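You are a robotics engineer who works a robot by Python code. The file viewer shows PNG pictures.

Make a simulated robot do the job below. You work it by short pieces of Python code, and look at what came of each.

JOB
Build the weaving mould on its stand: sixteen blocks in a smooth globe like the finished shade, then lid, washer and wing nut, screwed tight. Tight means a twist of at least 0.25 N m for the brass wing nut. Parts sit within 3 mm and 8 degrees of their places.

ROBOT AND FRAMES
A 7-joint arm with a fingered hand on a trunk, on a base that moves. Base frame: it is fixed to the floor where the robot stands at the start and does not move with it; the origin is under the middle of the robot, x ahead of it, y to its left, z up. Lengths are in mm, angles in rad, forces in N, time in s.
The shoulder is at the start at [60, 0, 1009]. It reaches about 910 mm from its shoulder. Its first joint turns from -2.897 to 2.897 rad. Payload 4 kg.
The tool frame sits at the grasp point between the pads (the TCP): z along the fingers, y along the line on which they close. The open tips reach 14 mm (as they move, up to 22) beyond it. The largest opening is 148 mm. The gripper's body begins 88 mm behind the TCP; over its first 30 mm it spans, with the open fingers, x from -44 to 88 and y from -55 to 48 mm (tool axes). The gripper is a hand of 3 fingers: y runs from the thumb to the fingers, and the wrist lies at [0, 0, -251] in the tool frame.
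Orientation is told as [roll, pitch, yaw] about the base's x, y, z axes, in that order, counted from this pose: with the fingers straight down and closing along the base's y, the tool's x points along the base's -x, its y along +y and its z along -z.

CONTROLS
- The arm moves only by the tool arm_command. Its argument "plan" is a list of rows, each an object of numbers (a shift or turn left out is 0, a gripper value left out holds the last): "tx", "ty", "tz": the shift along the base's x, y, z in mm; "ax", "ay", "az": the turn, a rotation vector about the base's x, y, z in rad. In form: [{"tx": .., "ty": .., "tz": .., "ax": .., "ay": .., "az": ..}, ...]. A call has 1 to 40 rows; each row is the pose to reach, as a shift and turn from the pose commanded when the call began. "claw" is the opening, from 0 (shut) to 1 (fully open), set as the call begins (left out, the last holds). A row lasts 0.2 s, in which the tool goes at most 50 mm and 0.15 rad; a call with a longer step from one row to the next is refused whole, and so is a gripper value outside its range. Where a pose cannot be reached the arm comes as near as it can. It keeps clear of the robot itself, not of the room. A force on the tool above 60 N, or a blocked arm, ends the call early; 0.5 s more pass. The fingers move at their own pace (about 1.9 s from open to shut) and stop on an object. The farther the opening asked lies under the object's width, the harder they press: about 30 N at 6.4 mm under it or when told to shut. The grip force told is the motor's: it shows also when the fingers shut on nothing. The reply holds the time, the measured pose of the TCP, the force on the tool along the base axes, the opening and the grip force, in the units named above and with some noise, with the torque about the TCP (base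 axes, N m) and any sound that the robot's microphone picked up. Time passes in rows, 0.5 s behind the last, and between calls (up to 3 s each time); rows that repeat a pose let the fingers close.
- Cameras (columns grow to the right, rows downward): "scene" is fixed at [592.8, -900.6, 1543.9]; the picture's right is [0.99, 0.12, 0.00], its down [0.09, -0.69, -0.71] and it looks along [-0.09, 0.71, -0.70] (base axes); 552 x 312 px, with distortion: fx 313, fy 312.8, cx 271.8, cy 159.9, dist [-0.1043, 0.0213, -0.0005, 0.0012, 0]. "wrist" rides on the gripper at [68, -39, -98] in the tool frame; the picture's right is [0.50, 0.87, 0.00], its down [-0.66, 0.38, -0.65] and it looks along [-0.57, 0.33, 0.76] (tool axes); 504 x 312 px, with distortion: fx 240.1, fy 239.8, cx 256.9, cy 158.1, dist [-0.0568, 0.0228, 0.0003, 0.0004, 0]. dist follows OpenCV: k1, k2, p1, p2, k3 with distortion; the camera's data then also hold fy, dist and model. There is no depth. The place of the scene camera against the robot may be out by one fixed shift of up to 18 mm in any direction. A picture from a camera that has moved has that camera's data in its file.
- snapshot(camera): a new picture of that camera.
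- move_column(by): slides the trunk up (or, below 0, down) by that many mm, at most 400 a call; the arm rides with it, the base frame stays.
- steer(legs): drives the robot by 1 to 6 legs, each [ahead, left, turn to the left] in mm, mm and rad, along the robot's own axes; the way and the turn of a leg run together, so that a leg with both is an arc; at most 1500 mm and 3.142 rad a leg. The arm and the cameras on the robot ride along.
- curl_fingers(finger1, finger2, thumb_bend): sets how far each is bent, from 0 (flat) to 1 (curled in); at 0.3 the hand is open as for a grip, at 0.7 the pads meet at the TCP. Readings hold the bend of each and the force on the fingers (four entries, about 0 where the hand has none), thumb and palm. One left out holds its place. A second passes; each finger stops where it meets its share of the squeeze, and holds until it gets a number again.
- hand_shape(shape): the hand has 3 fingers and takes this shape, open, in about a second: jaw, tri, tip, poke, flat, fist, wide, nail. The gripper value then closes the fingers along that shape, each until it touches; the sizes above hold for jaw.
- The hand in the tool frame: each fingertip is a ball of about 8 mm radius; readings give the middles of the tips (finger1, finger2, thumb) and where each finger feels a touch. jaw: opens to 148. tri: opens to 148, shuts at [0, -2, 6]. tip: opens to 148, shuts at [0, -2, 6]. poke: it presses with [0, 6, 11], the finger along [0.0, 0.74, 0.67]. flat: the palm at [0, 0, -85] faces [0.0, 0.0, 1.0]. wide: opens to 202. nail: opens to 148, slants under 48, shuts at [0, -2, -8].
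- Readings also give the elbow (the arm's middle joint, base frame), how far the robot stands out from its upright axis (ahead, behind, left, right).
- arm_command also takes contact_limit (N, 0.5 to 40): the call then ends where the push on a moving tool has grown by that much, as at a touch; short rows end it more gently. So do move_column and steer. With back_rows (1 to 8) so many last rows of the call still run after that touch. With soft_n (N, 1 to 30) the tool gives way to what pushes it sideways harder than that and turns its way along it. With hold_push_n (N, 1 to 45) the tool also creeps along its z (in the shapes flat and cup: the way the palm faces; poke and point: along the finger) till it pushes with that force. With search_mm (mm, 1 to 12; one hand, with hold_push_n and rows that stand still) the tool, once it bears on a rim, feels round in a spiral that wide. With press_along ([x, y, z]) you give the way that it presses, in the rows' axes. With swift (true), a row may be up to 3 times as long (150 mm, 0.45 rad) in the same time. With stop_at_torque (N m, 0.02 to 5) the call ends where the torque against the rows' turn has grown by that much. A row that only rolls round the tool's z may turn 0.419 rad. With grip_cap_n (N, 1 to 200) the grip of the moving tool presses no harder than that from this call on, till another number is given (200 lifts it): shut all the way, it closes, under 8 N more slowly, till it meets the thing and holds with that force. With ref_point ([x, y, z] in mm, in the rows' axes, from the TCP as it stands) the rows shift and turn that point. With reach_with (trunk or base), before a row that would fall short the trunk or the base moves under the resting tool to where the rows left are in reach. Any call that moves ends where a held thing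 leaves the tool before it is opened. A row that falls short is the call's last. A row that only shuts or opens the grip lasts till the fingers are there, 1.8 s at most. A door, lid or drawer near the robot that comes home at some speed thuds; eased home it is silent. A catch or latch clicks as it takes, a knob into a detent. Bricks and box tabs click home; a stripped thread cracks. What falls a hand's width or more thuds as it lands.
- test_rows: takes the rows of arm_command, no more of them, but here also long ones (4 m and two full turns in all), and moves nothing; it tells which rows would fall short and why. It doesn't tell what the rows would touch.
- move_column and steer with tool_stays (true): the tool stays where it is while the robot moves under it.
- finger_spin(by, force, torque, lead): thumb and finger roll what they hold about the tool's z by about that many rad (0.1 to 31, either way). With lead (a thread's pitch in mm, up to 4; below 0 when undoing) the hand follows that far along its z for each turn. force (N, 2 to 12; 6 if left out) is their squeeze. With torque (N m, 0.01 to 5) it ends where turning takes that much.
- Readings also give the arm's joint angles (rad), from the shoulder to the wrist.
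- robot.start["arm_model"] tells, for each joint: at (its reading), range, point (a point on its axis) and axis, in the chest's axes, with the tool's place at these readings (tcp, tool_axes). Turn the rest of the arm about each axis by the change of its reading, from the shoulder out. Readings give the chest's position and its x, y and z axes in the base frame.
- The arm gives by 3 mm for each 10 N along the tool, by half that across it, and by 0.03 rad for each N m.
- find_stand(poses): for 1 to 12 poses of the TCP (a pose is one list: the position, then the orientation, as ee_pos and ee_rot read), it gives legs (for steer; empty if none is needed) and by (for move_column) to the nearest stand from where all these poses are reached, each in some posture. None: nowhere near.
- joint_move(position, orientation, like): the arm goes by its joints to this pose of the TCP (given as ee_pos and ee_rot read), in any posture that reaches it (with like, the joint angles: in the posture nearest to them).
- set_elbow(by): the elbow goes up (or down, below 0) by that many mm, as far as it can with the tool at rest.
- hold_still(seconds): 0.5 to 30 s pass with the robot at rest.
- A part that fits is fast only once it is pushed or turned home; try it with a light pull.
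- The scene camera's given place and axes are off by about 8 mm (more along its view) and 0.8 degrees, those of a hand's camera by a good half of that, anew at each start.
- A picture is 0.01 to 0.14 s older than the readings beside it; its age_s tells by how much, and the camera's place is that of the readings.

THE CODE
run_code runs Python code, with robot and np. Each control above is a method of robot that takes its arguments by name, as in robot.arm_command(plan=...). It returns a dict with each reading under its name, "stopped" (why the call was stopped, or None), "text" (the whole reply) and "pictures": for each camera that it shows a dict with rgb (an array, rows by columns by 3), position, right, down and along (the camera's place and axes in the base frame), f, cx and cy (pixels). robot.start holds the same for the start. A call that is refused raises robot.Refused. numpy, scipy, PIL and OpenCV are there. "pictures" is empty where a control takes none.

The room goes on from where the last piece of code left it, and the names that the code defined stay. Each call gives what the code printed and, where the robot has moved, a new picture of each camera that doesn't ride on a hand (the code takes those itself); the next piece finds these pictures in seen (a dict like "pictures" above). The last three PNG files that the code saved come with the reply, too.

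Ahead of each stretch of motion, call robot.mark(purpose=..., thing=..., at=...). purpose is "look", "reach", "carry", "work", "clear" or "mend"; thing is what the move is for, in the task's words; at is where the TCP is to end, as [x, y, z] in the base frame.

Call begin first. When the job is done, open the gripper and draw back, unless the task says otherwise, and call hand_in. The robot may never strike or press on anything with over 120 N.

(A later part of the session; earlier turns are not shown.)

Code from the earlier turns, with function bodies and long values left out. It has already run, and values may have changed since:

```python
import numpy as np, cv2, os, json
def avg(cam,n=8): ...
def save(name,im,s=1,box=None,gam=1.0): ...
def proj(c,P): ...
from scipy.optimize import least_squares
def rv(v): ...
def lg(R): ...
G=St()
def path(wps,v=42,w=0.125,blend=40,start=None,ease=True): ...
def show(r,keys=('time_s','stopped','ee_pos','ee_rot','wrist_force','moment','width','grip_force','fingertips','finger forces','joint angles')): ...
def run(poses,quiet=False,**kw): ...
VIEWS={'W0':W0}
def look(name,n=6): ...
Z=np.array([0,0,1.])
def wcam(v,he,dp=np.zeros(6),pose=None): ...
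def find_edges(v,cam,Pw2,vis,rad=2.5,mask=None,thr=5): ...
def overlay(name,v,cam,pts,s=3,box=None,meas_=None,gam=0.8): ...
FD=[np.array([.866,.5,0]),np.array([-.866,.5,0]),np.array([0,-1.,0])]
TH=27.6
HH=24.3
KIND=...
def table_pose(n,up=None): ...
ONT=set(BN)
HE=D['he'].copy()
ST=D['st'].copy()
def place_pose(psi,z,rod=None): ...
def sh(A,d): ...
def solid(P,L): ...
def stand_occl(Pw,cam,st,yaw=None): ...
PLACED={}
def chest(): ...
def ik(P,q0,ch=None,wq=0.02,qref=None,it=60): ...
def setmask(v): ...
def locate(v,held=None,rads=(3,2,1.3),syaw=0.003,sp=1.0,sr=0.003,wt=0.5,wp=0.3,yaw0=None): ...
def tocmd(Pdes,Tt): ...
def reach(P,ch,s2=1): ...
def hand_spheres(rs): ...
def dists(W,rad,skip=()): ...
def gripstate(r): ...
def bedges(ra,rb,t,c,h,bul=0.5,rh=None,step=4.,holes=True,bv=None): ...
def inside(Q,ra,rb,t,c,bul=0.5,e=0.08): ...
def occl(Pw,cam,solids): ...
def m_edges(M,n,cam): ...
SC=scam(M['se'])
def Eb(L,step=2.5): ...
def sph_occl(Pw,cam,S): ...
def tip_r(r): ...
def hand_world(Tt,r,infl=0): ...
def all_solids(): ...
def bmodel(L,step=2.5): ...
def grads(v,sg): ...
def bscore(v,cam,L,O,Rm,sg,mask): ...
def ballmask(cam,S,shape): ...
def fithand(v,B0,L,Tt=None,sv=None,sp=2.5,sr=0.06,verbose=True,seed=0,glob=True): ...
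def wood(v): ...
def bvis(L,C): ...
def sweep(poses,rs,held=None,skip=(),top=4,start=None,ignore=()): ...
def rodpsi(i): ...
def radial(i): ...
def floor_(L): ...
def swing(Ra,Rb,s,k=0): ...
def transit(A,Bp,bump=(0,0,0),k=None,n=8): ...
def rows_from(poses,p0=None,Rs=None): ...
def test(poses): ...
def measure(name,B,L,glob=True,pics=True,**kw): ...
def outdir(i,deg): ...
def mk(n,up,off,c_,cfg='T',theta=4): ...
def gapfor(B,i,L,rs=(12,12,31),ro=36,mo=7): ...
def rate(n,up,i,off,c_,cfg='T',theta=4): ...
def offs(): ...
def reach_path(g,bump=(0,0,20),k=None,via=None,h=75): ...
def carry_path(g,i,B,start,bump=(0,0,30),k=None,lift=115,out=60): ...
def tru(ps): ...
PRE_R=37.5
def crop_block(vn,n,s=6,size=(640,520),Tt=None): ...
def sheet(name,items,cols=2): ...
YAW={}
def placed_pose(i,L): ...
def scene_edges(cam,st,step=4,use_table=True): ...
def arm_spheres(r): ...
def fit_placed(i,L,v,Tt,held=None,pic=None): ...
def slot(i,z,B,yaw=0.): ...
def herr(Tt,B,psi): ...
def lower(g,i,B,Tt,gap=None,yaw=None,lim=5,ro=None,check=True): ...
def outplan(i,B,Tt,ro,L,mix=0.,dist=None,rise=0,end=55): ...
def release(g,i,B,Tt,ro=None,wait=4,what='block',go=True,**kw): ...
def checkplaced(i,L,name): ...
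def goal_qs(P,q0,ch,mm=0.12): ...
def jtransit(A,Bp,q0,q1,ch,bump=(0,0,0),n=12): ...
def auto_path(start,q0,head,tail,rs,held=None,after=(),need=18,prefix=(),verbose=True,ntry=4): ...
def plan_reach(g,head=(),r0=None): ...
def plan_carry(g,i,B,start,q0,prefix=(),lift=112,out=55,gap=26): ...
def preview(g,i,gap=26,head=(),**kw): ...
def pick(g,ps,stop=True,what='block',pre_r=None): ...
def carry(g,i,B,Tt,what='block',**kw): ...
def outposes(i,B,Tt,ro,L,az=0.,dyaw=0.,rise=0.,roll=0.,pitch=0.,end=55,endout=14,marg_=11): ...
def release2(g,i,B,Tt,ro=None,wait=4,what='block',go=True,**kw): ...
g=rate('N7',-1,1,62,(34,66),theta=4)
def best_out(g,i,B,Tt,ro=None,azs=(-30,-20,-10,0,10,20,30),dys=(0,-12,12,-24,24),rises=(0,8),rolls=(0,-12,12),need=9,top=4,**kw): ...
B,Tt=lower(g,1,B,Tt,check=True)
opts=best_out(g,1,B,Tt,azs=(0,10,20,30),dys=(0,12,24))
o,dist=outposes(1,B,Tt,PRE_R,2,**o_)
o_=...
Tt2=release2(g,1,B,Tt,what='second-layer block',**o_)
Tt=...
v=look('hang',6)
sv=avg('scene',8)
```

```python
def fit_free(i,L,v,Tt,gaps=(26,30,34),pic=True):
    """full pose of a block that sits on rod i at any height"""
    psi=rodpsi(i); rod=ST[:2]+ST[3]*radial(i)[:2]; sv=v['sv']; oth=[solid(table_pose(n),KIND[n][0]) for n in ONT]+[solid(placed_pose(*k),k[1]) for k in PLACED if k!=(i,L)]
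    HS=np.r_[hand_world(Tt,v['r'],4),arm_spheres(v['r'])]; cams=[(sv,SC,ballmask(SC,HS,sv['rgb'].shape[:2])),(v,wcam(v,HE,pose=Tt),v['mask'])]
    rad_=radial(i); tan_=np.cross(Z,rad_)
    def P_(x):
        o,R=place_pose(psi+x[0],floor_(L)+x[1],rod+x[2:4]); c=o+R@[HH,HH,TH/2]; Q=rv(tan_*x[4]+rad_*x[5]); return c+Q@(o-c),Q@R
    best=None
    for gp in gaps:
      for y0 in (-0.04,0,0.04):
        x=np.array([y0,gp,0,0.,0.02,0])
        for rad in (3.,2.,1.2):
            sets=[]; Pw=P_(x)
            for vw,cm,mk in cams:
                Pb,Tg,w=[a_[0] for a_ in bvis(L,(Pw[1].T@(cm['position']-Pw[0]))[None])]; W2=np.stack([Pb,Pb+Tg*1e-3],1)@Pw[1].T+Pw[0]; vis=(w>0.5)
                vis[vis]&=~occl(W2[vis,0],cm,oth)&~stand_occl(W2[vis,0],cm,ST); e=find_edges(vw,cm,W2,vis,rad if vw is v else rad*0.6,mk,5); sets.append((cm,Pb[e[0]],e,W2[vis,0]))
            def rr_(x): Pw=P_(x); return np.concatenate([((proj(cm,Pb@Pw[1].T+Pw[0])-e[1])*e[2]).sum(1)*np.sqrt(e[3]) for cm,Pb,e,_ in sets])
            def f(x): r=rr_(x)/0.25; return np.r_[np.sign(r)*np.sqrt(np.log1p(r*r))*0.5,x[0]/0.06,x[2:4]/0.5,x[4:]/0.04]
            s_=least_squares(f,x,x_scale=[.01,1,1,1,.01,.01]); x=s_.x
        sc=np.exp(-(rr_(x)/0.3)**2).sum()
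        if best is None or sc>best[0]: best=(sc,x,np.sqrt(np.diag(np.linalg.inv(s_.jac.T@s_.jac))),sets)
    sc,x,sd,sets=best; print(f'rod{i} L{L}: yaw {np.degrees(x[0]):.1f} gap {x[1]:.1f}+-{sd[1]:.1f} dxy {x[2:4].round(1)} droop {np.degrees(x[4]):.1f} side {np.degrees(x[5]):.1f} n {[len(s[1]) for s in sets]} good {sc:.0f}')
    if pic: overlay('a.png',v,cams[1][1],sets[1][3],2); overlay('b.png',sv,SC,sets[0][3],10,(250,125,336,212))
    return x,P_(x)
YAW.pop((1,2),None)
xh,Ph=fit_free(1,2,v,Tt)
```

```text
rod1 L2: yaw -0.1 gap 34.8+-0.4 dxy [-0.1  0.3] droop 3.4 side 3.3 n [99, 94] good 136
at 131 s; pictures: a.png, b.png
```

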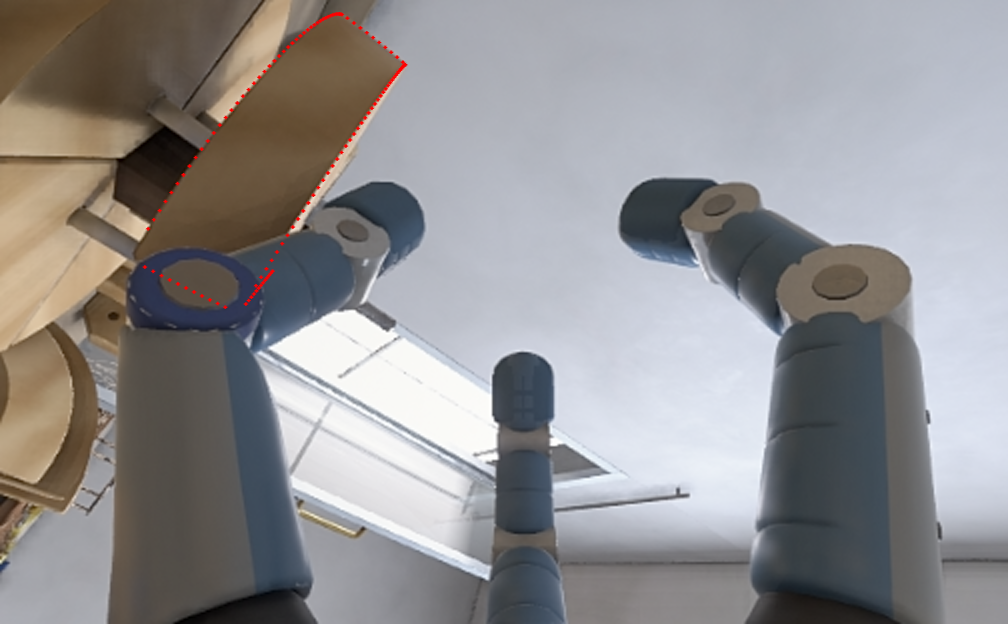

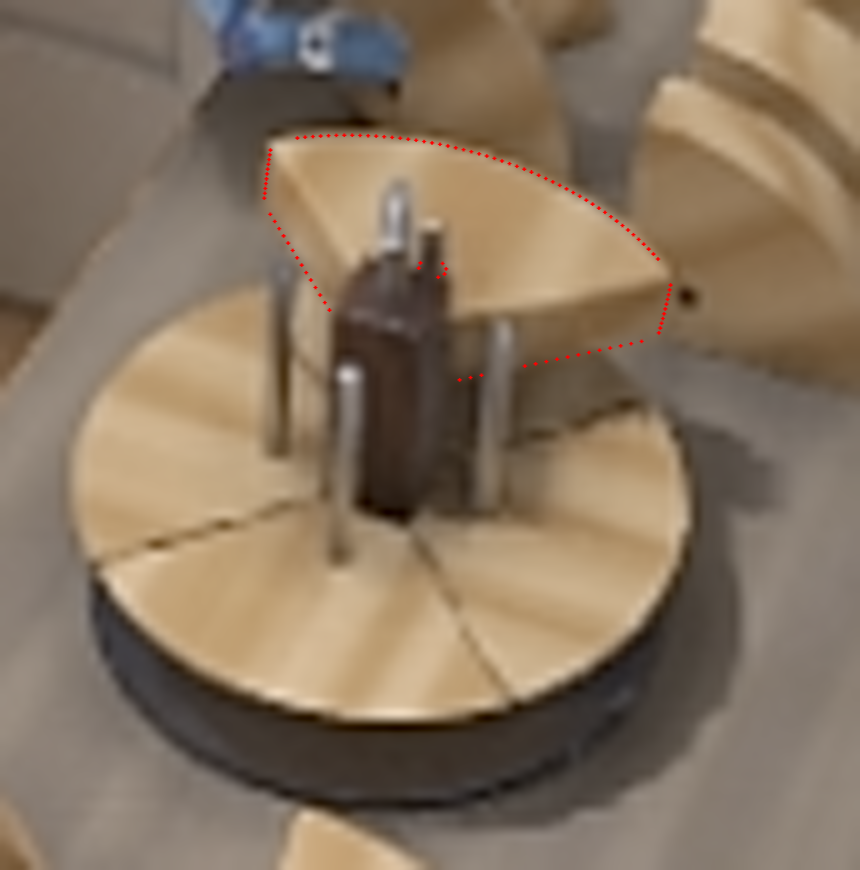

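```python
HANG={}
_pp0=placed_pose
def placed_pose(i,L): return HANG[(i,L)] if (i,L) in HANG else _pp0(i,L)
HANG[(1,2)]=Ph
def hand_R(az,pitch,roll):
    """hand comes from world azimuth az, nose down by pitch, thumb underneath"""
    b=np.array([np.cos(az),np.sin(az),0]); z=-b*np.cos(pitch)-Z*np.sin(pitch); y=-b*np.sin(pitch)+Z*np.cos(pitch); return rv(z*roll)@np.c_[np.cross(y,z),y,z]
def press_pose(i,L,pt,R,ro,f=2,up=0.):
    o,Rb=_pp0(i,L); c=o+Rb@[pt[0],pt[1],TH+6.3+up]; return c-R@(FD[f]*ro+[0,0,6]),R
def press_clear(i,L,pt,R,ro,f=2,ups=(0,12,24,36,50)):
    S,nm=hand_spheres([ro]*3); keep=np.ones(len(S),bool); keep[f*18+14:f*18+18]=False; best=[]; old=HANG.get((i,L))
    for up in ups:
        P=press_pose(i,L,pt,R,ro,f,up); o,Rb=_pp0(i,L); HANG[(i,L)]=(o+Z*min(up,38),Rb); W=S[:,:3]@P[1].T+P[0]
        for k,d in dists(W,S[:,3]).items():
            if k==f'P{i}L{L}': d=np.where(keep,d+3,99)
            if k=='rod': d=np.where(keep,d,d+4)
            best.append((round(float(d.min()),1),k,str(nm[d.argmin()]),up))
    if old is None: del HANG[(i,L)]
    else: HANG[(i,L)]=old
    return sorted(best)[:2]
print(np.degrees(np.arctan2(-Tt[1][1,2],-Tt[1][0,2])-rodpsi(1))%360)
ch=chest(); res_=[]
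for pt in ((14,33),(17,36),(21,38)):
  for off in (20,35,50,65,80):
    for pitch in (30,45,60):
        for roll in (-30,-15,0,15):
            R=hand_R(rodpsi(1)+np.radians(off),np.radians(pitch),np.radians(roll)); cl=press_clear(1,2,pt,R,PRE_R,ups=(0,36))
            if cl[0][0]>3: res_.append((cl[0][0],pt,off,pitch,roll,cl,reach(press_pose(1,2,pt,R,PRE_R),ch)[0],round(np.degrees(np.linalg.norm(lg(R@Tt[1].T))))))
res_.sort(key=lambda t:-t[0])
for r_ in res_[:25]: print(r_)
```

```text
73.68750291350945
(7.3, (14, 33), 80, 45, -30, [(7.3, 'rod', 'Th', 0), (7.3, 'rod', 'Th', 36)], np.float64(0.2), 46)
(7.3, (17, 36), 80, 45, -30, [(7.3, 'rod', 'Th', 0), (7.3, 'rod', 'Th', 36)], np.float64(0.2), 46)
(7.3, (17, 36), 80, 60, -30, [(7.3, 'rod', 'Th', 0), (7.3, 'rod', 'Th', 36)], np.float64(0.41), 60)
(7.3, (21, 38), 65, 45, -30, [(7.3, 'rod', 'Th', 0), (7.3, 'rod', 'Th', 36)], np.float64(0.31), 44)
(7.3, (21, 38), 80, 45, -30, [(7.3, 'rod', 'Th', 0), (7.3, 'rod', 'Th', 36)], np.float64(0.21), 46)
(7.3, (21, 38), 80, 60, -30, [(7.3, 'rod', 'Th', 0), (7.3, 'rod', 'Th', 36)], np.float64(0.42), 60)
(7.2, (14, 33), 80, 60, -30, [(7.2, 'rod', 'F2', 0), (7.3, 'rod', 'Th', 36)], np.float64(0.41), 60)
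(4.7, (14, 33), 80, 30, -30, [(4.7, 'P1L2', 'Th', 0), (4.7, 'P1L2', 'Th', 36)], np.float64(0.04), 33)
(4.7, (17, 36), 35, 45, 15, [(4.7, 'rod', 'F2', 0), (4.9, 'post', 'F1', 0)], np.float64(0.48), 70)
(4.7, (17, 36), 65, 30, -30, [(4.7, 'P1L2', 'Th', 0), (4.7, 'P1L2', 'Th', 36)], np.float64(0.18), 31)
(4.7, (17, 36), 80, 30, -30, [(4.7, 'P1L2', 'Th', 0), (4.7, 'P1L2', 'Th', 36)], np.float64(0.05), 33)
(4.7, (21, 38), 65, 30, -30, [(4.7, 'P1L2', 'Th', 0), (4.7, 'P1L2', 'Th', 36)], np.float64(0.19), 31)
(4.7, (21, 38), 80, 30, -30, [(4.7, 'P1L2', 'Th', 0), (4.7, 'P1L2', 'Th', 36)], np.float64(0.06), 33)
(4.4, (21, 38), 50, 30, -30, [(4.4, 'post', 'F2', 0), (4.7, 'P1L2', 'Th', 0)], np.float64(0.36), 36)
(4.1, (17, 36), 65, 45, -30, [(4.1, 'stud', 'F2', 0), (6.1, 'post', 'F2', 0)], np.float64(0.3), 44)
(3.7, (14, 33), 65, 30, -30, [(3.7, 'post', 'F2', 0), (4.7, 'P1L2', 'Th', 0)], np.float64(0.17), 31)
(3.5, (14, 33), 50, 30, 15, [(3.5, 'P1L2', 'Th', 0), (3.5, 'P1L2', 'Th', 36)], np.float64(0.25), 50)
(3.2, (14, 33), 35, 60, 0, [(3.2, 'rod', 'F1', 0), (4.0, 'post', 'F2', 0)], np.float64(0.59), 74)
at 131 s; pictures: none, as the robot has not moved
```

```python
res_=[]
for pt in ((15,36),(17,37.5),(19,38.5)):
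  for off in (70,76,82):
    for pitch in (42,48,55):
        for roll in (-25,-32,-40):
            R=hand_R(rodpsi(1)+np.radians(off),np.radians(pitch),np.radians(roll)); cl=press_clear(1,2,pt,R,PRE_R,ups=(0,36))
            S,nm=hand_spheres([PRE_R]*3); P=press_pose(1,2,pt,R,PRE_R); m=nm!='Th'; d=dists(S[m,:3]@P[1].T+P[0],S[m,3],); d.pop('P1L2'); k=min(d,key=lambda k:d[k].min())
            res_.append((round(min(cl[0][0],d[k].min()-3),1),pt,off,pitch,roll,cl[0],(k,round(d[k].min(),1)),reach(P,ch)[0],round(np.degrees(np.linalg.norm(lg(R@Tt[1].T))))))
res_.sort(key=lambda t:-t[0]+0.02*t[-1])
for r_ in res_[:14]: print(r_)
```

```text
(8.6, (15, 36), 70, 48, -40, (8.6, 'rod', 'Th', 0), ('post', np.float64(11.8)), np.float64(0.29), 51)
(8.6, (15, 36), 76, 48, -40, (8.6, 'rod', 'Th', 0), ('post', np.float64(12.7)), np.float64(0.25), 52)
(8.6, (15, 36), 82, 48, -40, (8.6, 'rod', 'Th', 0), ('post', np.float64(17.5)), np.float64(0.22), 54)
(8.5, (19, 38.5), 76, 48, -32, (8.5, 'rod', 'Th', 0), ('post', np.float64(11.6)), np.float64(0.26), 49)
(8.5, (17, 37.5), 82, 48, -32, (8.5, 'rod', 'Th', 0), ('post', np.float64(11.8)), np.float64(0.23), 50)
(8.5, (19, 38.5), 82, 48, -32, (8.5, 'rod', 'Th', 0), ('post', np.float64(12.6)), np.float64(0.23), 50)
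(8.5, (17, 37.5), 70, 48, -40, (8.5, 'rod', 'Th', 0), ('post', np.float64(12.1)), np.float64(0.3), 51)
(8.5, (19, 38.5), 70, 48, -40, (8.5, 'rod', 'Th', 0), ('post', np.float64(12.9)), np.float64(0.3), 51)
(8.5, (17, 37.5), 76, 48, -40, (8.5, 'rod', 'Th', 0), ('post', np.float64(15.1)), np.float64(0.26), 52)
(8.5, (19, 38.5), 76, 48, -40, (8.5, 'rod', 'Th', 0), ('post', np.float64(17.1)), np.float64(0.26), 52)
(8.6, (15, 36), 70, 55, -40, (8.6, 'rod', 'Th', 0), ('rod', np.float64(14.3)), np.float64(0.38), 57)
(8.6, (15, 36), 82, 55, -32, (8.6, 'rod', 'Th', 0), ('rod', np.float64(15.2)), np.float64(0.32), 57)
(8.6, (15, 36), 76, 55, -40, (8.6, 'rod', 'Th', 0), ('post', np.float64(17.7)), np.float64(0.34), 58)
(8.5, (17, 37.5), 82, 48, -40, (8.5, 'rod', 'Th', 0), ('post', np.float64(19.9)), np.float64(0.22), 54)
at 131 s; pictures: none, as the robot has not moved
```

```python
def press_home(i,L,Tt,pt,off,pitch,roll,up0,ro=None,go=True,purpose='work',what='block',lim=5,f=2):
    ro=ro or PRE_R; R=hand_R(rodpsi(i)+np.radians(off),np.radians(pitch),np.radians(roll)); Pa=press_pose(i,L,pt,R,ro,f,up0+7); Pe=press_pose(i,L,pt,R,ro,f,-3)
    b=np.array([np.cos(rodpsi(i)+np.radians(off*0.7)),np.sin(rodpsi(i)+np.radians(off*0.7)),0]); zt=max(ST[4]+10-(Pa[0]+Pa[1]@(FD[f]*ro+[0,0,6]))[2],14)
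    ps=path([tocmd(sh(Pa,b*14+Z*(zt+8)),Tt),tocmd(Pa,Tt)],blend=25); dn=path([tocmd(Pe,Tt)],v=5,ease=False,start=ps[-1])
    G.off=G.p-Tt[0]; cl=sweep(tru(ps),[ro]*3,top=3,start=Tt); t=test(ps+dn); print(len(ps),cl,t[:150])
    if not go or 'every row' not in t or cl[0][0]<3: print('NOT MOVED'); return None
    robot.mark(purpose=purpose,thing=what,at=dn[-1][0].tolist())
    r=run(ps,quiet=True)
    if r['stopped']: show(r); return None
    r=run(dn,contact_limit=lim); print(r.get('touch')); HANG.pop((i,L),None)
    v=look(f'pr{i}{L}',6); setmask(v); v['sv']=avg('scene',8); Tt,yw,info,pw=locate(v); G.off=G.p-Tt[0]
    print('tip z over seat',((Tt[0]+Tt[1]@np.array(r['fingertips'][f]))[2]-floor_(L)-TH).round(1)); fit_free(i,L,v,Tt,gaps=(0,4,15,30)); return Tt
Tt2=press_home(1,2,Tt,(15.5,36),75,48,-38,37,purpose='mend',what='second-layer block stuck on its rod')
if Tt2 is not None: Tt=Tt2
```

```text
10 [(4.2, 'rod', 'Th', 9), (8.2, 'P1L2', 'Th', 9), (15.4, 'N5', 'cam', 0)] every row is in reach
time_s=135.8; stopped=stopped in row 10: the force on the tool changed by as much as was asked; the commanded pose now lies on the row's line, as far along as the tool got; ee_pos=[587.1, -159.6, 876.1]; ee_rot=[0.618, -0.418, -1.586]; wrist_force=[0.8, -0.2, 2.3]; moment=[0.0, 0.03, -0.02]; width=59.0; grip_force=0.0; fingertips=[[31.7, 18.6, 6.3], [-31.6, 18.5, 5.9], [-0.3, -36.4, 5.9]]; finger forces=[0.1, 0.0, 0.0, 0.1, 2.7, 0.0]; joint angles=[0.248, 0.295, 0.288, 2.313, -1.838, 0.447, 1.593]
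[None, None, [5.5, -39.0, 13.5]]
tip z over seat 8.8
rod1 L2: yaw 0.2 gap -0.6+-0.2 dxy [0.7 0.5] droop 0.3 side 0.2 n [48, 82] good 79
at 136 s; pictures: scene, a.png, b.png
```

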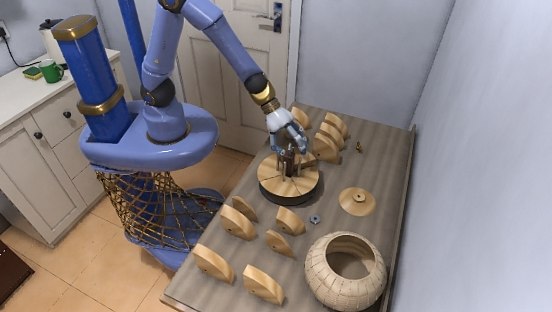

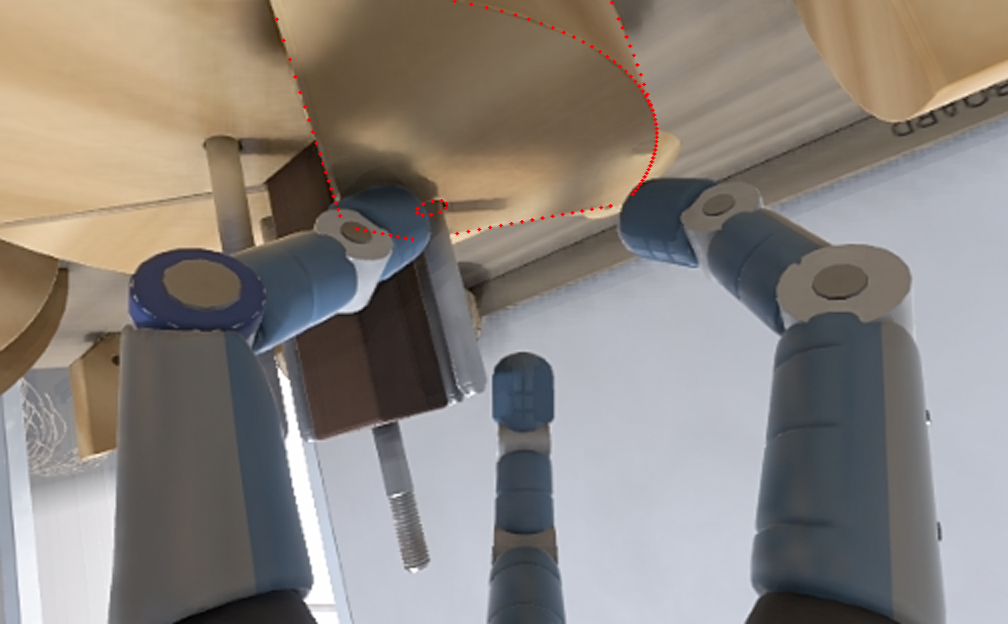

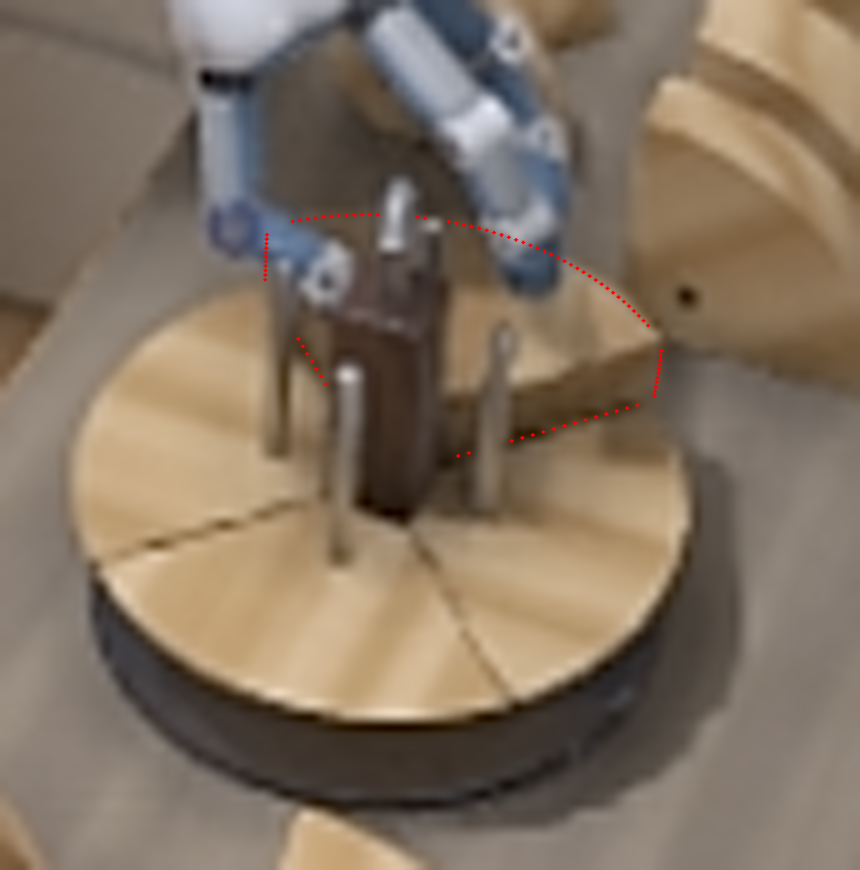

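```python
fit_placed(1,2,VIEWS['pr12'],Tt)
def alpha(c_): d=np.array(c_)-HH; return round(np.degrees(np.arctan2(d[1],d[0]))-45,1),round(np.hypot(*d),1)
for c_ in ((46,66),(50,66),(54,64),(52,60)):
    print(c_,alpha(c_))
    for off in (42,50,58): rate('F4',1,2,off,c_,theta=3)
```

```text
placed rod1 L2: yaw 0.2+-0.1 dz -0.7 dxy [0.9 0.4] n [56, 78] good 64
(46, 66) (np.float64(17.9), np.float64(46.0))
F4 L2 rod2 off42 T (46, 66) m [27. 12. 19.] own 3.3 pick (4.8, 'F5', 'F1') gap 30.0 ('P2L1', 'Th') (30.6, 'rod', 'F1') IK 0.8 0.13 0.07
F4 L2 rod2 off50 T (46, 66) m [28. 11. 19.] own 3.3 pick (4.3, 'F5', 'F1') gap 30.0 ('P2L1', 'Th') (29.1, 'rod', 'F1') IK 1.03 0.25 0.18
F4 L2 rod2 off58 T (46, 66) m [28. 10. 19.] own 3.3 pick (5.6, 'F5', 'F1') gap 32.0 ('P2L1', 'Th') (26.9, 'rod', 'F1') IK 1.08 0.36 0.31
(50, 66) (np.float64(13.6), np.float64(48.0))
F4 L2 rod2 off42 T (50, 66) m [25. 10. 16.] own 3.3 pick (4.8, 'F5', 'F1') gap 28.0 ('P2L1', 'Th') (31.8, 'rod', 'F1') IK 0.79 0.12 0.05
F4 L2 rod2 off50 T (50, 66) m [26.  8. 16.] own 3.3 pick (3.5, 'F5', 'F1') gap 30.0 ('P2L1', 'Th') (29.9, 'rod', 'F1') IK 1.02 0.23 0.17
F4 L2 rod2 off58 T (50, 66) m [28.  7. 16.] own 3.3 pick (3.6, 'F5', 'F1') gap 32.0 ('P2L1', 'Th') (27.1, 'rod', 'F1') IK 1.1 0.35 0.29
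(54, 64) (np.float64(8.4), np.float64(48.5))
F4 L2 rod2 off42 T (54, 64) m [24.  8. 15.] own 3.3 pick (4.8, 'F5', 'F1') gap 28.0 ('P2L1', 'Th') (31.2, 'rod', 'F1') IK 0.78 0.11 0.04
F4 L2 rod2 off50 T (54, 64) m [26.  7. 15.] own 3.3 pick (2.6, 'F5', 'F1') gap 30.0 ('P2L1', 'Th') (28.6, 'rod', 'F1') IK 1.02 0.22 0.16
F4 L2 rod2 off58 T (54, 64) m [27.  5. 15.] own 3.3 pick (1.7, 'F5', 'F1') gap 32.0 ('P2L1', 'Th') (25.3, 'rod', 'F1') IK 1.11 0.33 0.28
(52, 60) (np.float64(7.4), np.float64(44.1))
F4 L2 rod2 off42 T (52, 60) m [27. 12. 20.] own 3.3 pick (3.5, 'F5', 'F1') gap 32.0 ('P2L1', 'Th') (26.7, 'rod', 'F1') IK 0.8 0.11 0.05
F4 L2 rod2 off50 T (52, 60) m [26. 11. 20.] own 3.3 pick (2.2, 'F5', 'F1') gap 32.0 ('P2L1', 'Th') (24.4, 'rod', 'F1') IK 1.03 0.22 0.17
F4 L2 rod2 off58 T (52, 60) m [24. 10. 20.] own 3.3 pick (2.6, 'F5', 'F1') gap 34.0 ('P2L1', 'Th') (21.2, 'rod', 'F1') IK 1.1 0.34 0.29
at 136 s; pictures: none, as the robot has not moved
```

```python
for c_ in ((46,66),(50,66),(54,64)):
    print(c_,alpha(c_))
    for off in (42,50,58): rate('F4',-1,2,off,c_,theta=3)
for off in (50,58): rate('F4',-1,3,off,(50,66),theta=3)
for off in (50,58): rate('F4',-1,0,off+25,(50,66),theta=3)
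for off in (50,58): rate('F0',1,2,off,(50,66),theta=3);rate('N0',1,2,off,(50,66),theta=3);rate('N0',-1,2,off,(50,66),theta=3)
for off in (50,58): rate('F0',1,3,off,(50,66),theta=3);rate('N0',1,3,off,(50,66),theta=3)
for off in (80,85,90): rate('F0',1,0,off,(48,64),theta=3);rate('N0',1,0,off,(48,64),theta=3)
```

```text
(46, 66) (np.float64(17.9), np.float64(46.0))
F4 L2 rod2 off42 T (46, 66) m [12. 27. 19.] own 3.3 pick (14.2, 'F5', 'Th') gap 30.0 ('P2L1', 'Th') (30.6, 'rod', 'F2') IK 0.88 0.14 0.07
F4 L2 rod2 off50 T (46, 66) m [11. 28. 19.] own 3.3 pick (14.2, 'F5', 'Th') gap 32.0 ('P2L1', 'Th') (29.1, 'rod', 'F2') IK 1.11 0.25 0.19
F4 L2 rod2 off58 T (46, 66) m [10. 28. 19.] own 3.3 pick (12.6, 'F5', 'Th') gap 32.0 ('P2L1', 'Th') (26.9, 'rod', 'F2') IK 1.0 0.36 0.31
(50, 66) (np.float64(13.6), np.float64(48.0))
F4 L2 rod2 off42 T (50, 66) m [10. 25. 16.] own 3.3 pick (15.0, 'F5', 'Th') gap 28.0 ('P2L1', 'Th') (31.8, 'rod', 'F2') IK 0.87 0.13 0.06
F4 L2 rod2 off50 T (50, 66) m [ 8. 26. 16.] own 3.3 pick (14.2, 'F5', 'Th') gap 30.0 ('P2L1', 'Th') (29.9, 'rod', 'F2') IK 1.1 0.24 0.17
F4 L2 rod2 off58 T (50, 66) m [ 7. 28. 16.] own 3.3 pick (14.1, 'F5', 'Th') gap 32.0 ('P2L1', 'Th') (27.1, 'rod', 'F2') IK 1.01 0.35 0.3
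(54, 64) (np.float64(8.4), np.float64(48.5))
F4 L2 rod2 off42 T (54, 64) m [ 8. 24. 15.] own 3.3 pick (15.4, 'F5', 'Th') gap 28.0 ('P2L1', 'Th') (31.2, 'rod', 'F2') IK 0.86 0.12 0.05
F4 L2 rod2 off50 T (54, 64) m [ 7. 26. 15.] own 3.3 pick (14.2, 'F5', 'Th') gap 30.0 ('P2L1', 'Th') (28.6, 'rod', 'F2') IK 1.1 0.22 0.16
F4 L2 rod2 off58 T (54, 64) m [ 5. 27. 15.] own 3.3 pick (14.2, 'F5', 'Th') gap 32.0 ('P2L1', 'Th') (25.3, 'rod', 'F2') IK 1.03 0.34 0.28
F4 L2 rod3 off50 T (50, 66) m [ 8. 26. 16.] own 3.3 pick (14.2, 'F5', 'Th') gap 90.0 ('shade', 'wrist') (37.8, 'rod', 'Th') IK 1.1 -9 -9
F4 L2 rod3 off58 T (50, 66) m [ 7. 28. 16.] own 3.3 pick (14.1, 'F5', 'Th') gap 90.0 ('shade', 'wrist') (37.8, 'rod', 'Th') IK 1.01 -9 -9
F4 L2 rod0 off75 T (50, 66) m [ 5. 27. 16.] own 3.3 pick (10.6, 'F5', 'Th') gap 38.0 ('P0L1', 'Th') (19.2, 'rod', 'F2') IK 0.7 -9 -9
F4 L2 rod0 off83 T (50, 66) m [ 4. 26. 16.] own 3.3 pick (8.6, 'F5', 'Th') gap 46.0 ('F5', 'wrist') (16.7, 'rod', 'F2') IK 0.59 0.24 0.27
F0 L2 rod2 off50 T (50, 66) m [26.  8. 16.] own 3.3 pick (40.7, 'shade', 'F2') gap 30.0 ('P2L1', 'Th') (29.9, 'rod', 'F1') IK 0.72 0.23 0.17
N0 L2 rod2 off50 T (50, 66) m [26.  8. 16.] own 3.3 pick (42.4, 'F0', 'F2') gap 30.0 ('P2L1', 'Th') (29.9, 'rod', 'F1') IK 1.05 0.23 0.17
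N0 L2 rod2 off50 T (50, 66) m [ 8. 26. 16.] own 3.3 pick (42.2, 'F0', 'F1') gap 30.0 ('P2L1', 'Th') (29.9, 'rod', 'F2') IK 1.0 0.24 0.17
F0 L2 rod2 off58 T (50, 66) m [28.  7. 16.] own 3.3 pick (44.8, 'shade', 'F2') gap 32.0 ('P2L1', 'Th') (27.1, 'rod', 'F1') IK 0.99 0.35 0.29
N0 L2 rod2 off58 T (50, 66) m [28.  7. 16.] own 3.3 pick (47.2, 'F0', 'F2') gap 32.0 ('P2L1', 'Th') (27.1, 'rod', 'F1') IK 0.93 0.35 0.29
N0 L2 rod2 off58 T (50, 66) m [ 7. 28. 16.] own 3.3 pick (47.0, 'F0', 'F1') gap 32.0 ('P2L1', 'Th') (27.1, 'rod', 'F2') IK 1.1 0.35 0.3
F0 L2 rod3 off50 T (50, 66) m [26.  8. 16.] own 3.3 pick (40.7, 'shade', 'F2') gap 44.0 ('N3', 'palm') (29.9, 'rod', 'F1') IK 0.72 0.41 0.37
N0 L2 rod3 off50 T (50, 66) m [26.  8. 16.] own 3.3 pick (42.4, 'F0', 'F2') gap 44.0 ('N3', 'palm') (29.9, 'rod', 'F1') IK 1.05 0.41 0.37
F0 L2 rod3 off58 T (50, 66) m [28.  7. 16.] own 3.3 pick (44.8, 'shade', 'F2') gap 42.0 ('N3', 'neck') (27.1, 'rod', 'F1') IK 0.99 0.29 0.25
N0 L2 rod3 off58 T (50, 66) m [28.  7. 16.] own 3.3 pick (47.2, 'F0', 'F2') gap 42.0 ('N3', 'neck') (27.1, 'rod', 'F1') IK 0.93 0.29 0.25
F0 L2 rod0 off80 T (48, 64) m [23.  7. 19.] own 3.3 pick (11.7, 'N0', 'cam') gap 62.0 ('F3', 'cam') (24.2, 'rod', 'F1') IK 1.08 0.14 0.16
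N0 L2 rod0 off80 T (48, 64) m [23.  7. 19.] own 3.3 pick (36.9, 'table', 'F1') gap 62.0 ('F3', 'cam') (24.2, 'rod', 'F1') IK 0.65 0.14 0.16
F0 L2 rod0 off85 T (48, 64) m [23.  6. 19.] own 3.3 pick (1.1, 'N0', 'cam') gap 58.0 ('F3', 'cam') (20.3, 'rod', 'F1') IK 1.01 0.33 0.35
N0 L2 rod0 off85 T (48, 64) m [23.  6. 19.] own 3.3 pick (34.8, 'table', 'F1') gap 58.0 ('F3', 'cam') (20.3, 'rod', 'F1') IK 0.6 0.33 0.35
F0 L2 rod0 off90 T (48, 64) m [23.  6. 19.] own 3.3 pick (-7.2, 'N0', 'cam') gap 46.0 ('F2', 'wrist') (12.1, 'rod', 'F1') IK 0.96 0.48 0.49
N0 L2 rod0 off90 T (48, 64) m [23.  6. 19.] own 3.3 pick (32.9, 'table', 'F1') gap 46.0 ('F2', 'wrist') (12.1, 'rod', 'F1') IK 0.57 0.48 0.49
at 136 s; pictures: none, as the robot has not moved
```

```python
g=rate('F4',-1,2,52,(49,65),theta=3)
bk=np.array([np.cos(rodpsi(1)+0.7),np.sin(rodpsi(1)+0.7),0])
ps=preview(g,2,gap=31,head=[sh((G.p,G.R),bk*3+Z*25),sh((G.p,G.R),bk*18+Z*70)])
print(sweep(tru(ps)[1:],[PRE_R]*3,top=5,start=tru(ps)[0])); print(np.array([p for p,R in ps]).round(0))
```

```text
F4 L2 rod2 off52 T (49, 65) m [ 9. 28. 18.] own 3.3 pick (14.2, 'F5', 'Th') gap 32.0 ('P2L1', 'Th') (28.1, 'rod', 'F2') IK 1.14 0.27 0.21
  22 mix 0 [ 0.2  0.6  0.3  1.4 -0.2  1.1  2. ] (28.6, 'rod', 'Th', 0) every row is in reach
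  28 mix 150 [ 1.8  0.6  0.6  2.5 -1.9 -1.2  0.2] (20.2, 'stud', 'held', 9) every row is in reach
[(10.0, 'rod', 'Th', 0), (11.8, 'F4', 'F2', 20), (18.5, 'post', 'Th', 0), (29.5, 'stud', 'F2', 0), (33.9, 'P1L2', 'Th', 0)]
[[ 586. -157.  896.]
 [ 582. -147.  933.]
 [ 584. -143.  946.]
 [ 591. -142.  946.]
 [ 598. -141.  945.]
 [ 604. -140.  945.]
 [ 610. -138.  944.]
 [ 616. -136.  942.]
 [ 622. -134.  941.]
 [ 627. -131.  939.]
 [ 633. -128.  937.]
 [ 638. -124.  935.]
 [ 644. -120.  933.]
 [ 649. -116.  931.]
 [ 655. -111.  929.]
 [ 660. -105.  927.]
 [ 666.  -99.  925.]
 [ 671.  -93.  924.]
 [ 677.  -86.  922.]
 [ 683.  -80.  917.]
 [ 685.  -79.  893.]
 [ 686.  -80.  879.]]
at 136 s; pictures: scene
```

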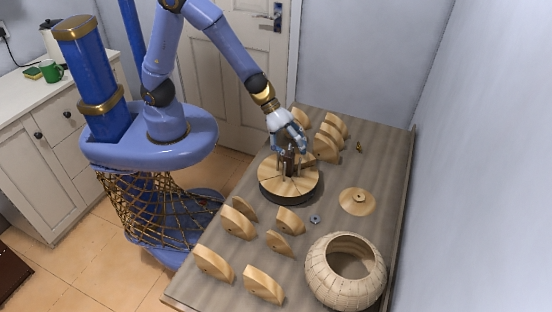

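```python
B,Tt=pick(g,ps,stop=True,what='second-layer block')
```

```text
pre {'n': 530, 'nst': 59, 'med': 0.27, 'd': array([-0.37,  0.11, -0.24]), 'mrad': array([0.9, 1.2, 0.4]), 'yaw': -0.11, 'sd': array([0.09, 0.05, 0.1 , 0.12])} cmd-true [ 0.1  0.3 -0.5]
time_s=144.9; stopped=None; ee_pos=[687.6, -78.6, 830.3]; ee_rot=[-0.057, 0.122, 2.859]; wrist_force=[0.2, 0.1, 0.0]; moment=[-0.04, 0.0, 0.0]; width=32.0; grip_force=20.2; fingertips=[[5.6, 8.3, 2.6], [-8.1, 10.0, 1.0], [-0.7, -28.4, 6.1]]; finger forces=[16.2, 11.9, 0.0, 0.0, 23.7, 0.0]; joint angles=[0.213, 0.757, 0.314, 1.438, -0.262, 0.852, 2.016]
[[3.5, 3.3, 5.2], [-7.2, 3.7, 4.9], [0.2, -23.9, 5.4]]
hand {'sc': [461, 461, 461], 'd': array([-0.1,  1.5,  1.5]), 'rot': array([-0.4, -2.2,  1.8])} {'n': [160, 106], 'med': [0.11, 0.19], 'soff': array([-0.  ,  0.05]), 'd': array([-0.,  0.,  0.]), 'sdhole': array([0.1 , 0.16, 0.07]), 'sdrot': array([0.07, 0.06, 0.25]), 'tilt': 3.7, 'tp': array([-0.7,  0.1,  1.2])}
locate {'n': 325, 'nst': 8, 'med': 0.21, 'd': array([-0.12, -0.68,  0.37]), 'mrad': array([-0.3, -1.2, -0.5]), 'yaw': -0.04, 'sd': array([0.07, 0.08, 0.11, 0.16])} cmd-true [ 1.  -0.7 -0. ]
vs table [ 1.55 -0.56 -0.93] [-0.2  -2.34  1.89]
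at 145 s; pictures: scene, a.png, b.png
```

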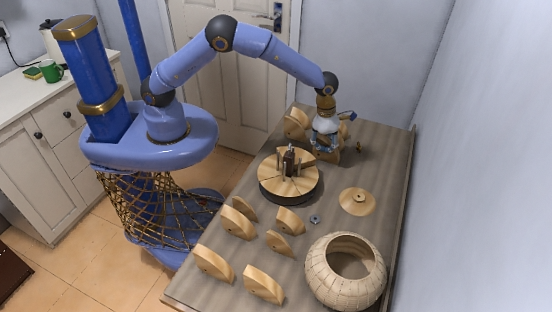

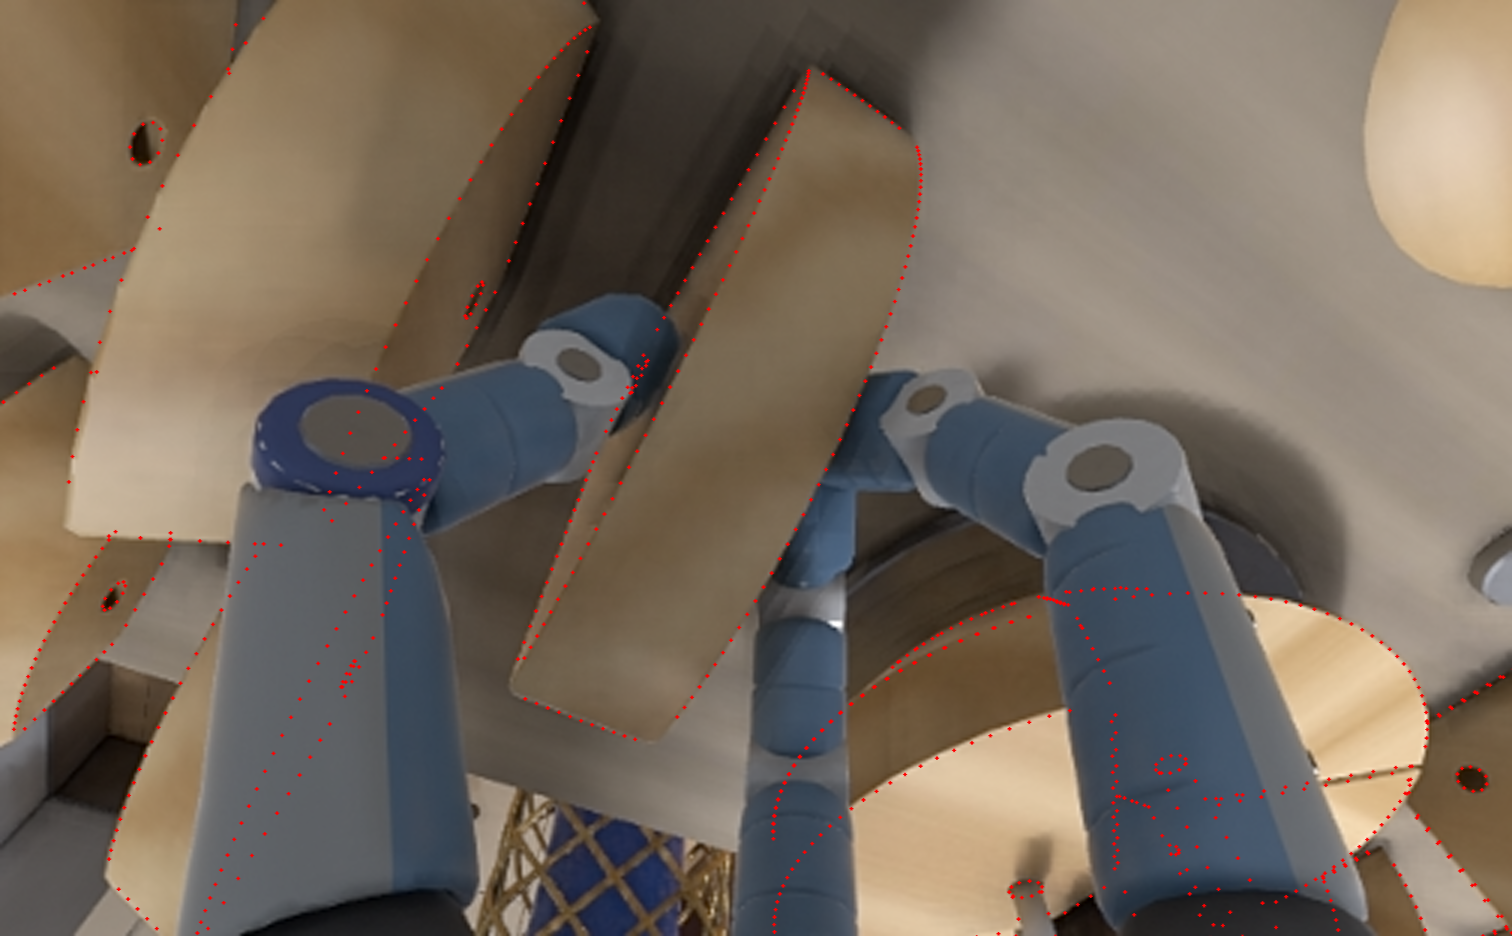

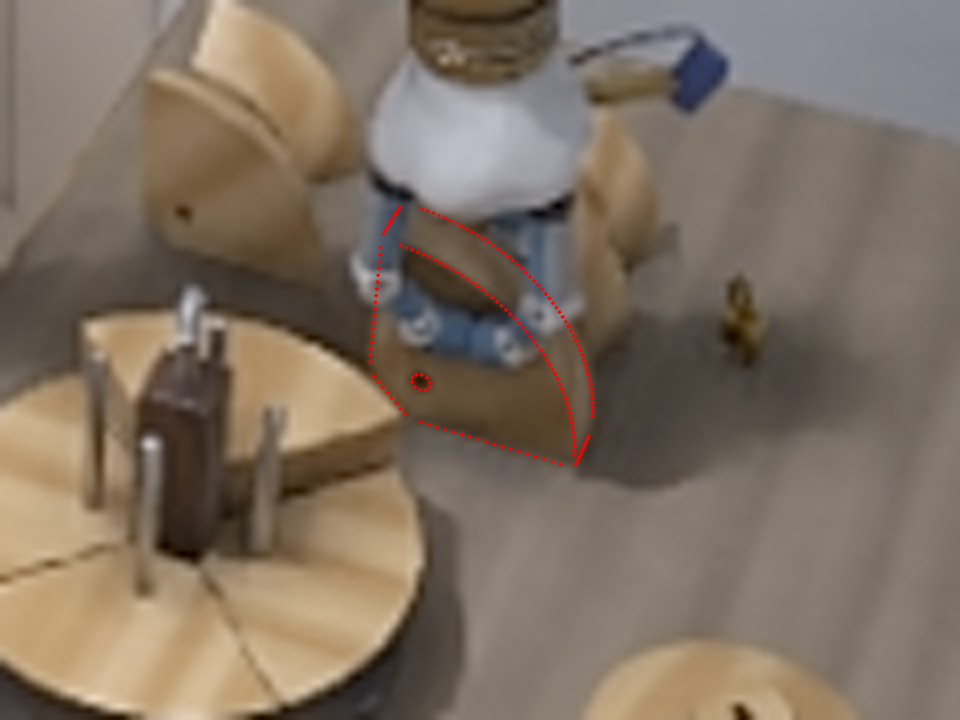

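```python
def auto_path(start,q0,head,tail,rs,held=None,after=(),need=18,prefix=(),verbose=True,ntry=4):
    """start -> head waypoints -> arc -> tail waypoints; picks the shortest clear arc that the arm can follow"""
    ch=chest(); A=head[-1] if head else start; qa,e=ik(A,q0,ch); cands=[]; gq=goal_qs(tail[0],qa,ch,0.03); seen=[]
    sd=np.cross(Z,tail[0][0]-A[0]); sd/=np.linalg.norm(sd)+1e-9
    bumps=sorted([Z*z_+sd*s_ for z_ in (0,30,60,100,150) for s_ in (0,-35,35,-70,70)],key=np.linalg.norm)
    ends=min(sweep(tru([A]),rs,held,top=1)[0][0],sweep(tru([tail[0]]),rs,held,top=1)[0][0])
    for cost,q1 in gq:
        if any(np.abs(q1-q).max()<0.6 for q in seen): continue
        seen.append(q1)
        if len(seen)>ntry: break
        tr0=jtransit(A,tail[0],qa,q1,ch); n=len(tr0)
        for mode,w_ in (('mix',0.6),('joint',0.)):
            k=0
            for bv in bumps:
                tr=[(p*(1-w_)+w_*(A[0]+(tail[0][0]-A[0])*(j+1)/n)+bv*np.sin(np.pi*(j+1)/n),R) for j,(p,R) in enumerate(tr0)]
                cl=sweep(tru(tr),rs,held,top=1,start=tru([A])[0])[0]
                if cl[0]>=min(need,ends-2):
                    ps=path(list(head)+tr+list(tail[1:]),blend=45,start=start); ln=np.linalg.norm(np.diff([p for p,R in ps],axis=0),axis=1).sum()
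                    cands.append((len(ps)+cost+ln/100,ps,q1,mode,bv.round(0),cl)); k+=1
                    if k>=2 or np.linalg.norm(bv)==0: break
    for c_,ps,q1,mode,bz,cl in sorted(cands,key=lambda t:t[0]):
        allp=list(prefix)+ps; st=int(np.ceil(len(allp)/(40-len(after)))); t=test(allp[::-1][::st][::-1]+list(after))
        if verbose: print(' ',len(ps),mode,bz,q1.round(1),cl,t[:150])
        if 'every row' in t: return ps,q1
    return None,None
B,Tt=carry(g,2,B,Tt,what='second-layer block',gap=31)
```

```text
28 mix [-13.  32. 150.] [ 1.8  0.6  0.7  2.5 -1.9 -1.2  0.2] (26.6, 'stud', 'held', 9) every row is in reach
[(11.3, 'post', 'held', 26), (11.5, 'stud', 'held', 26), (17.0, 'rod', 'held', 26)]
time_s=151.3; stopped=None; ee_pos=[483.8, -198.6, 934.4]; ee_rot=[1.507, -0.034, -0.974]; wrist_force=[0.3, 0.2, -1.6]; moment=[-0.01, 0.05, 0.01]; width=32.7; grip_force=19.9; fingertips=[[4.6, 8.0, 2.2], [-10.3, 6.9, 1.5], [-0.3, -30.3, 6.0]]; finger forces=[14.2, 11.0, 0.0, 0.0, 25.9, 0.0]; joint angles=[-1.121, -1.15, -2.005, 2.384, 0.984, 0.611, -2.698]
hand {'sc': [529, 529, 529], 'd': array([-1.5, -0.8, -0.5]), 'rot': array([ 1.9, -1.5,  2.3])} {'n': [146, 85], 'med': [0.19, 0.17], 'soff': array([-0.15, -0.1 ]), 'd': array([-0., -0.,  0.]), 'sdhole': array([0.12, 0.17, 0.08]), 'sdrot': array([0.09, 0.08, 0.3 ]), 'tilt': 1.8, 'tp': array([-1. , -1.3,  0.4])}
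locate {'n': 270, 'nst': 74, 'med': 0.28, 'd': array([ 0.49, -0.39, -0.4 ]), 'mrad': array([-1.8,  0.1, -0.1]), 'yaw': -0.08, 'sd': array([0.4 , 0.21, 0.29, 0.12])} cmd-true [-1.2  0.7 -0.5]
hole (array([ -1.92,  -2.33, 907.2 ]), array([ 1.97, -1.67,  2.31]))
placed rod1 L2: yaw -0.4+-0.7 dz -0.1 dxy [0.3 0.7] n [66, 50] good 78
at 151 s; pictures: scene, a.png, b.png
```

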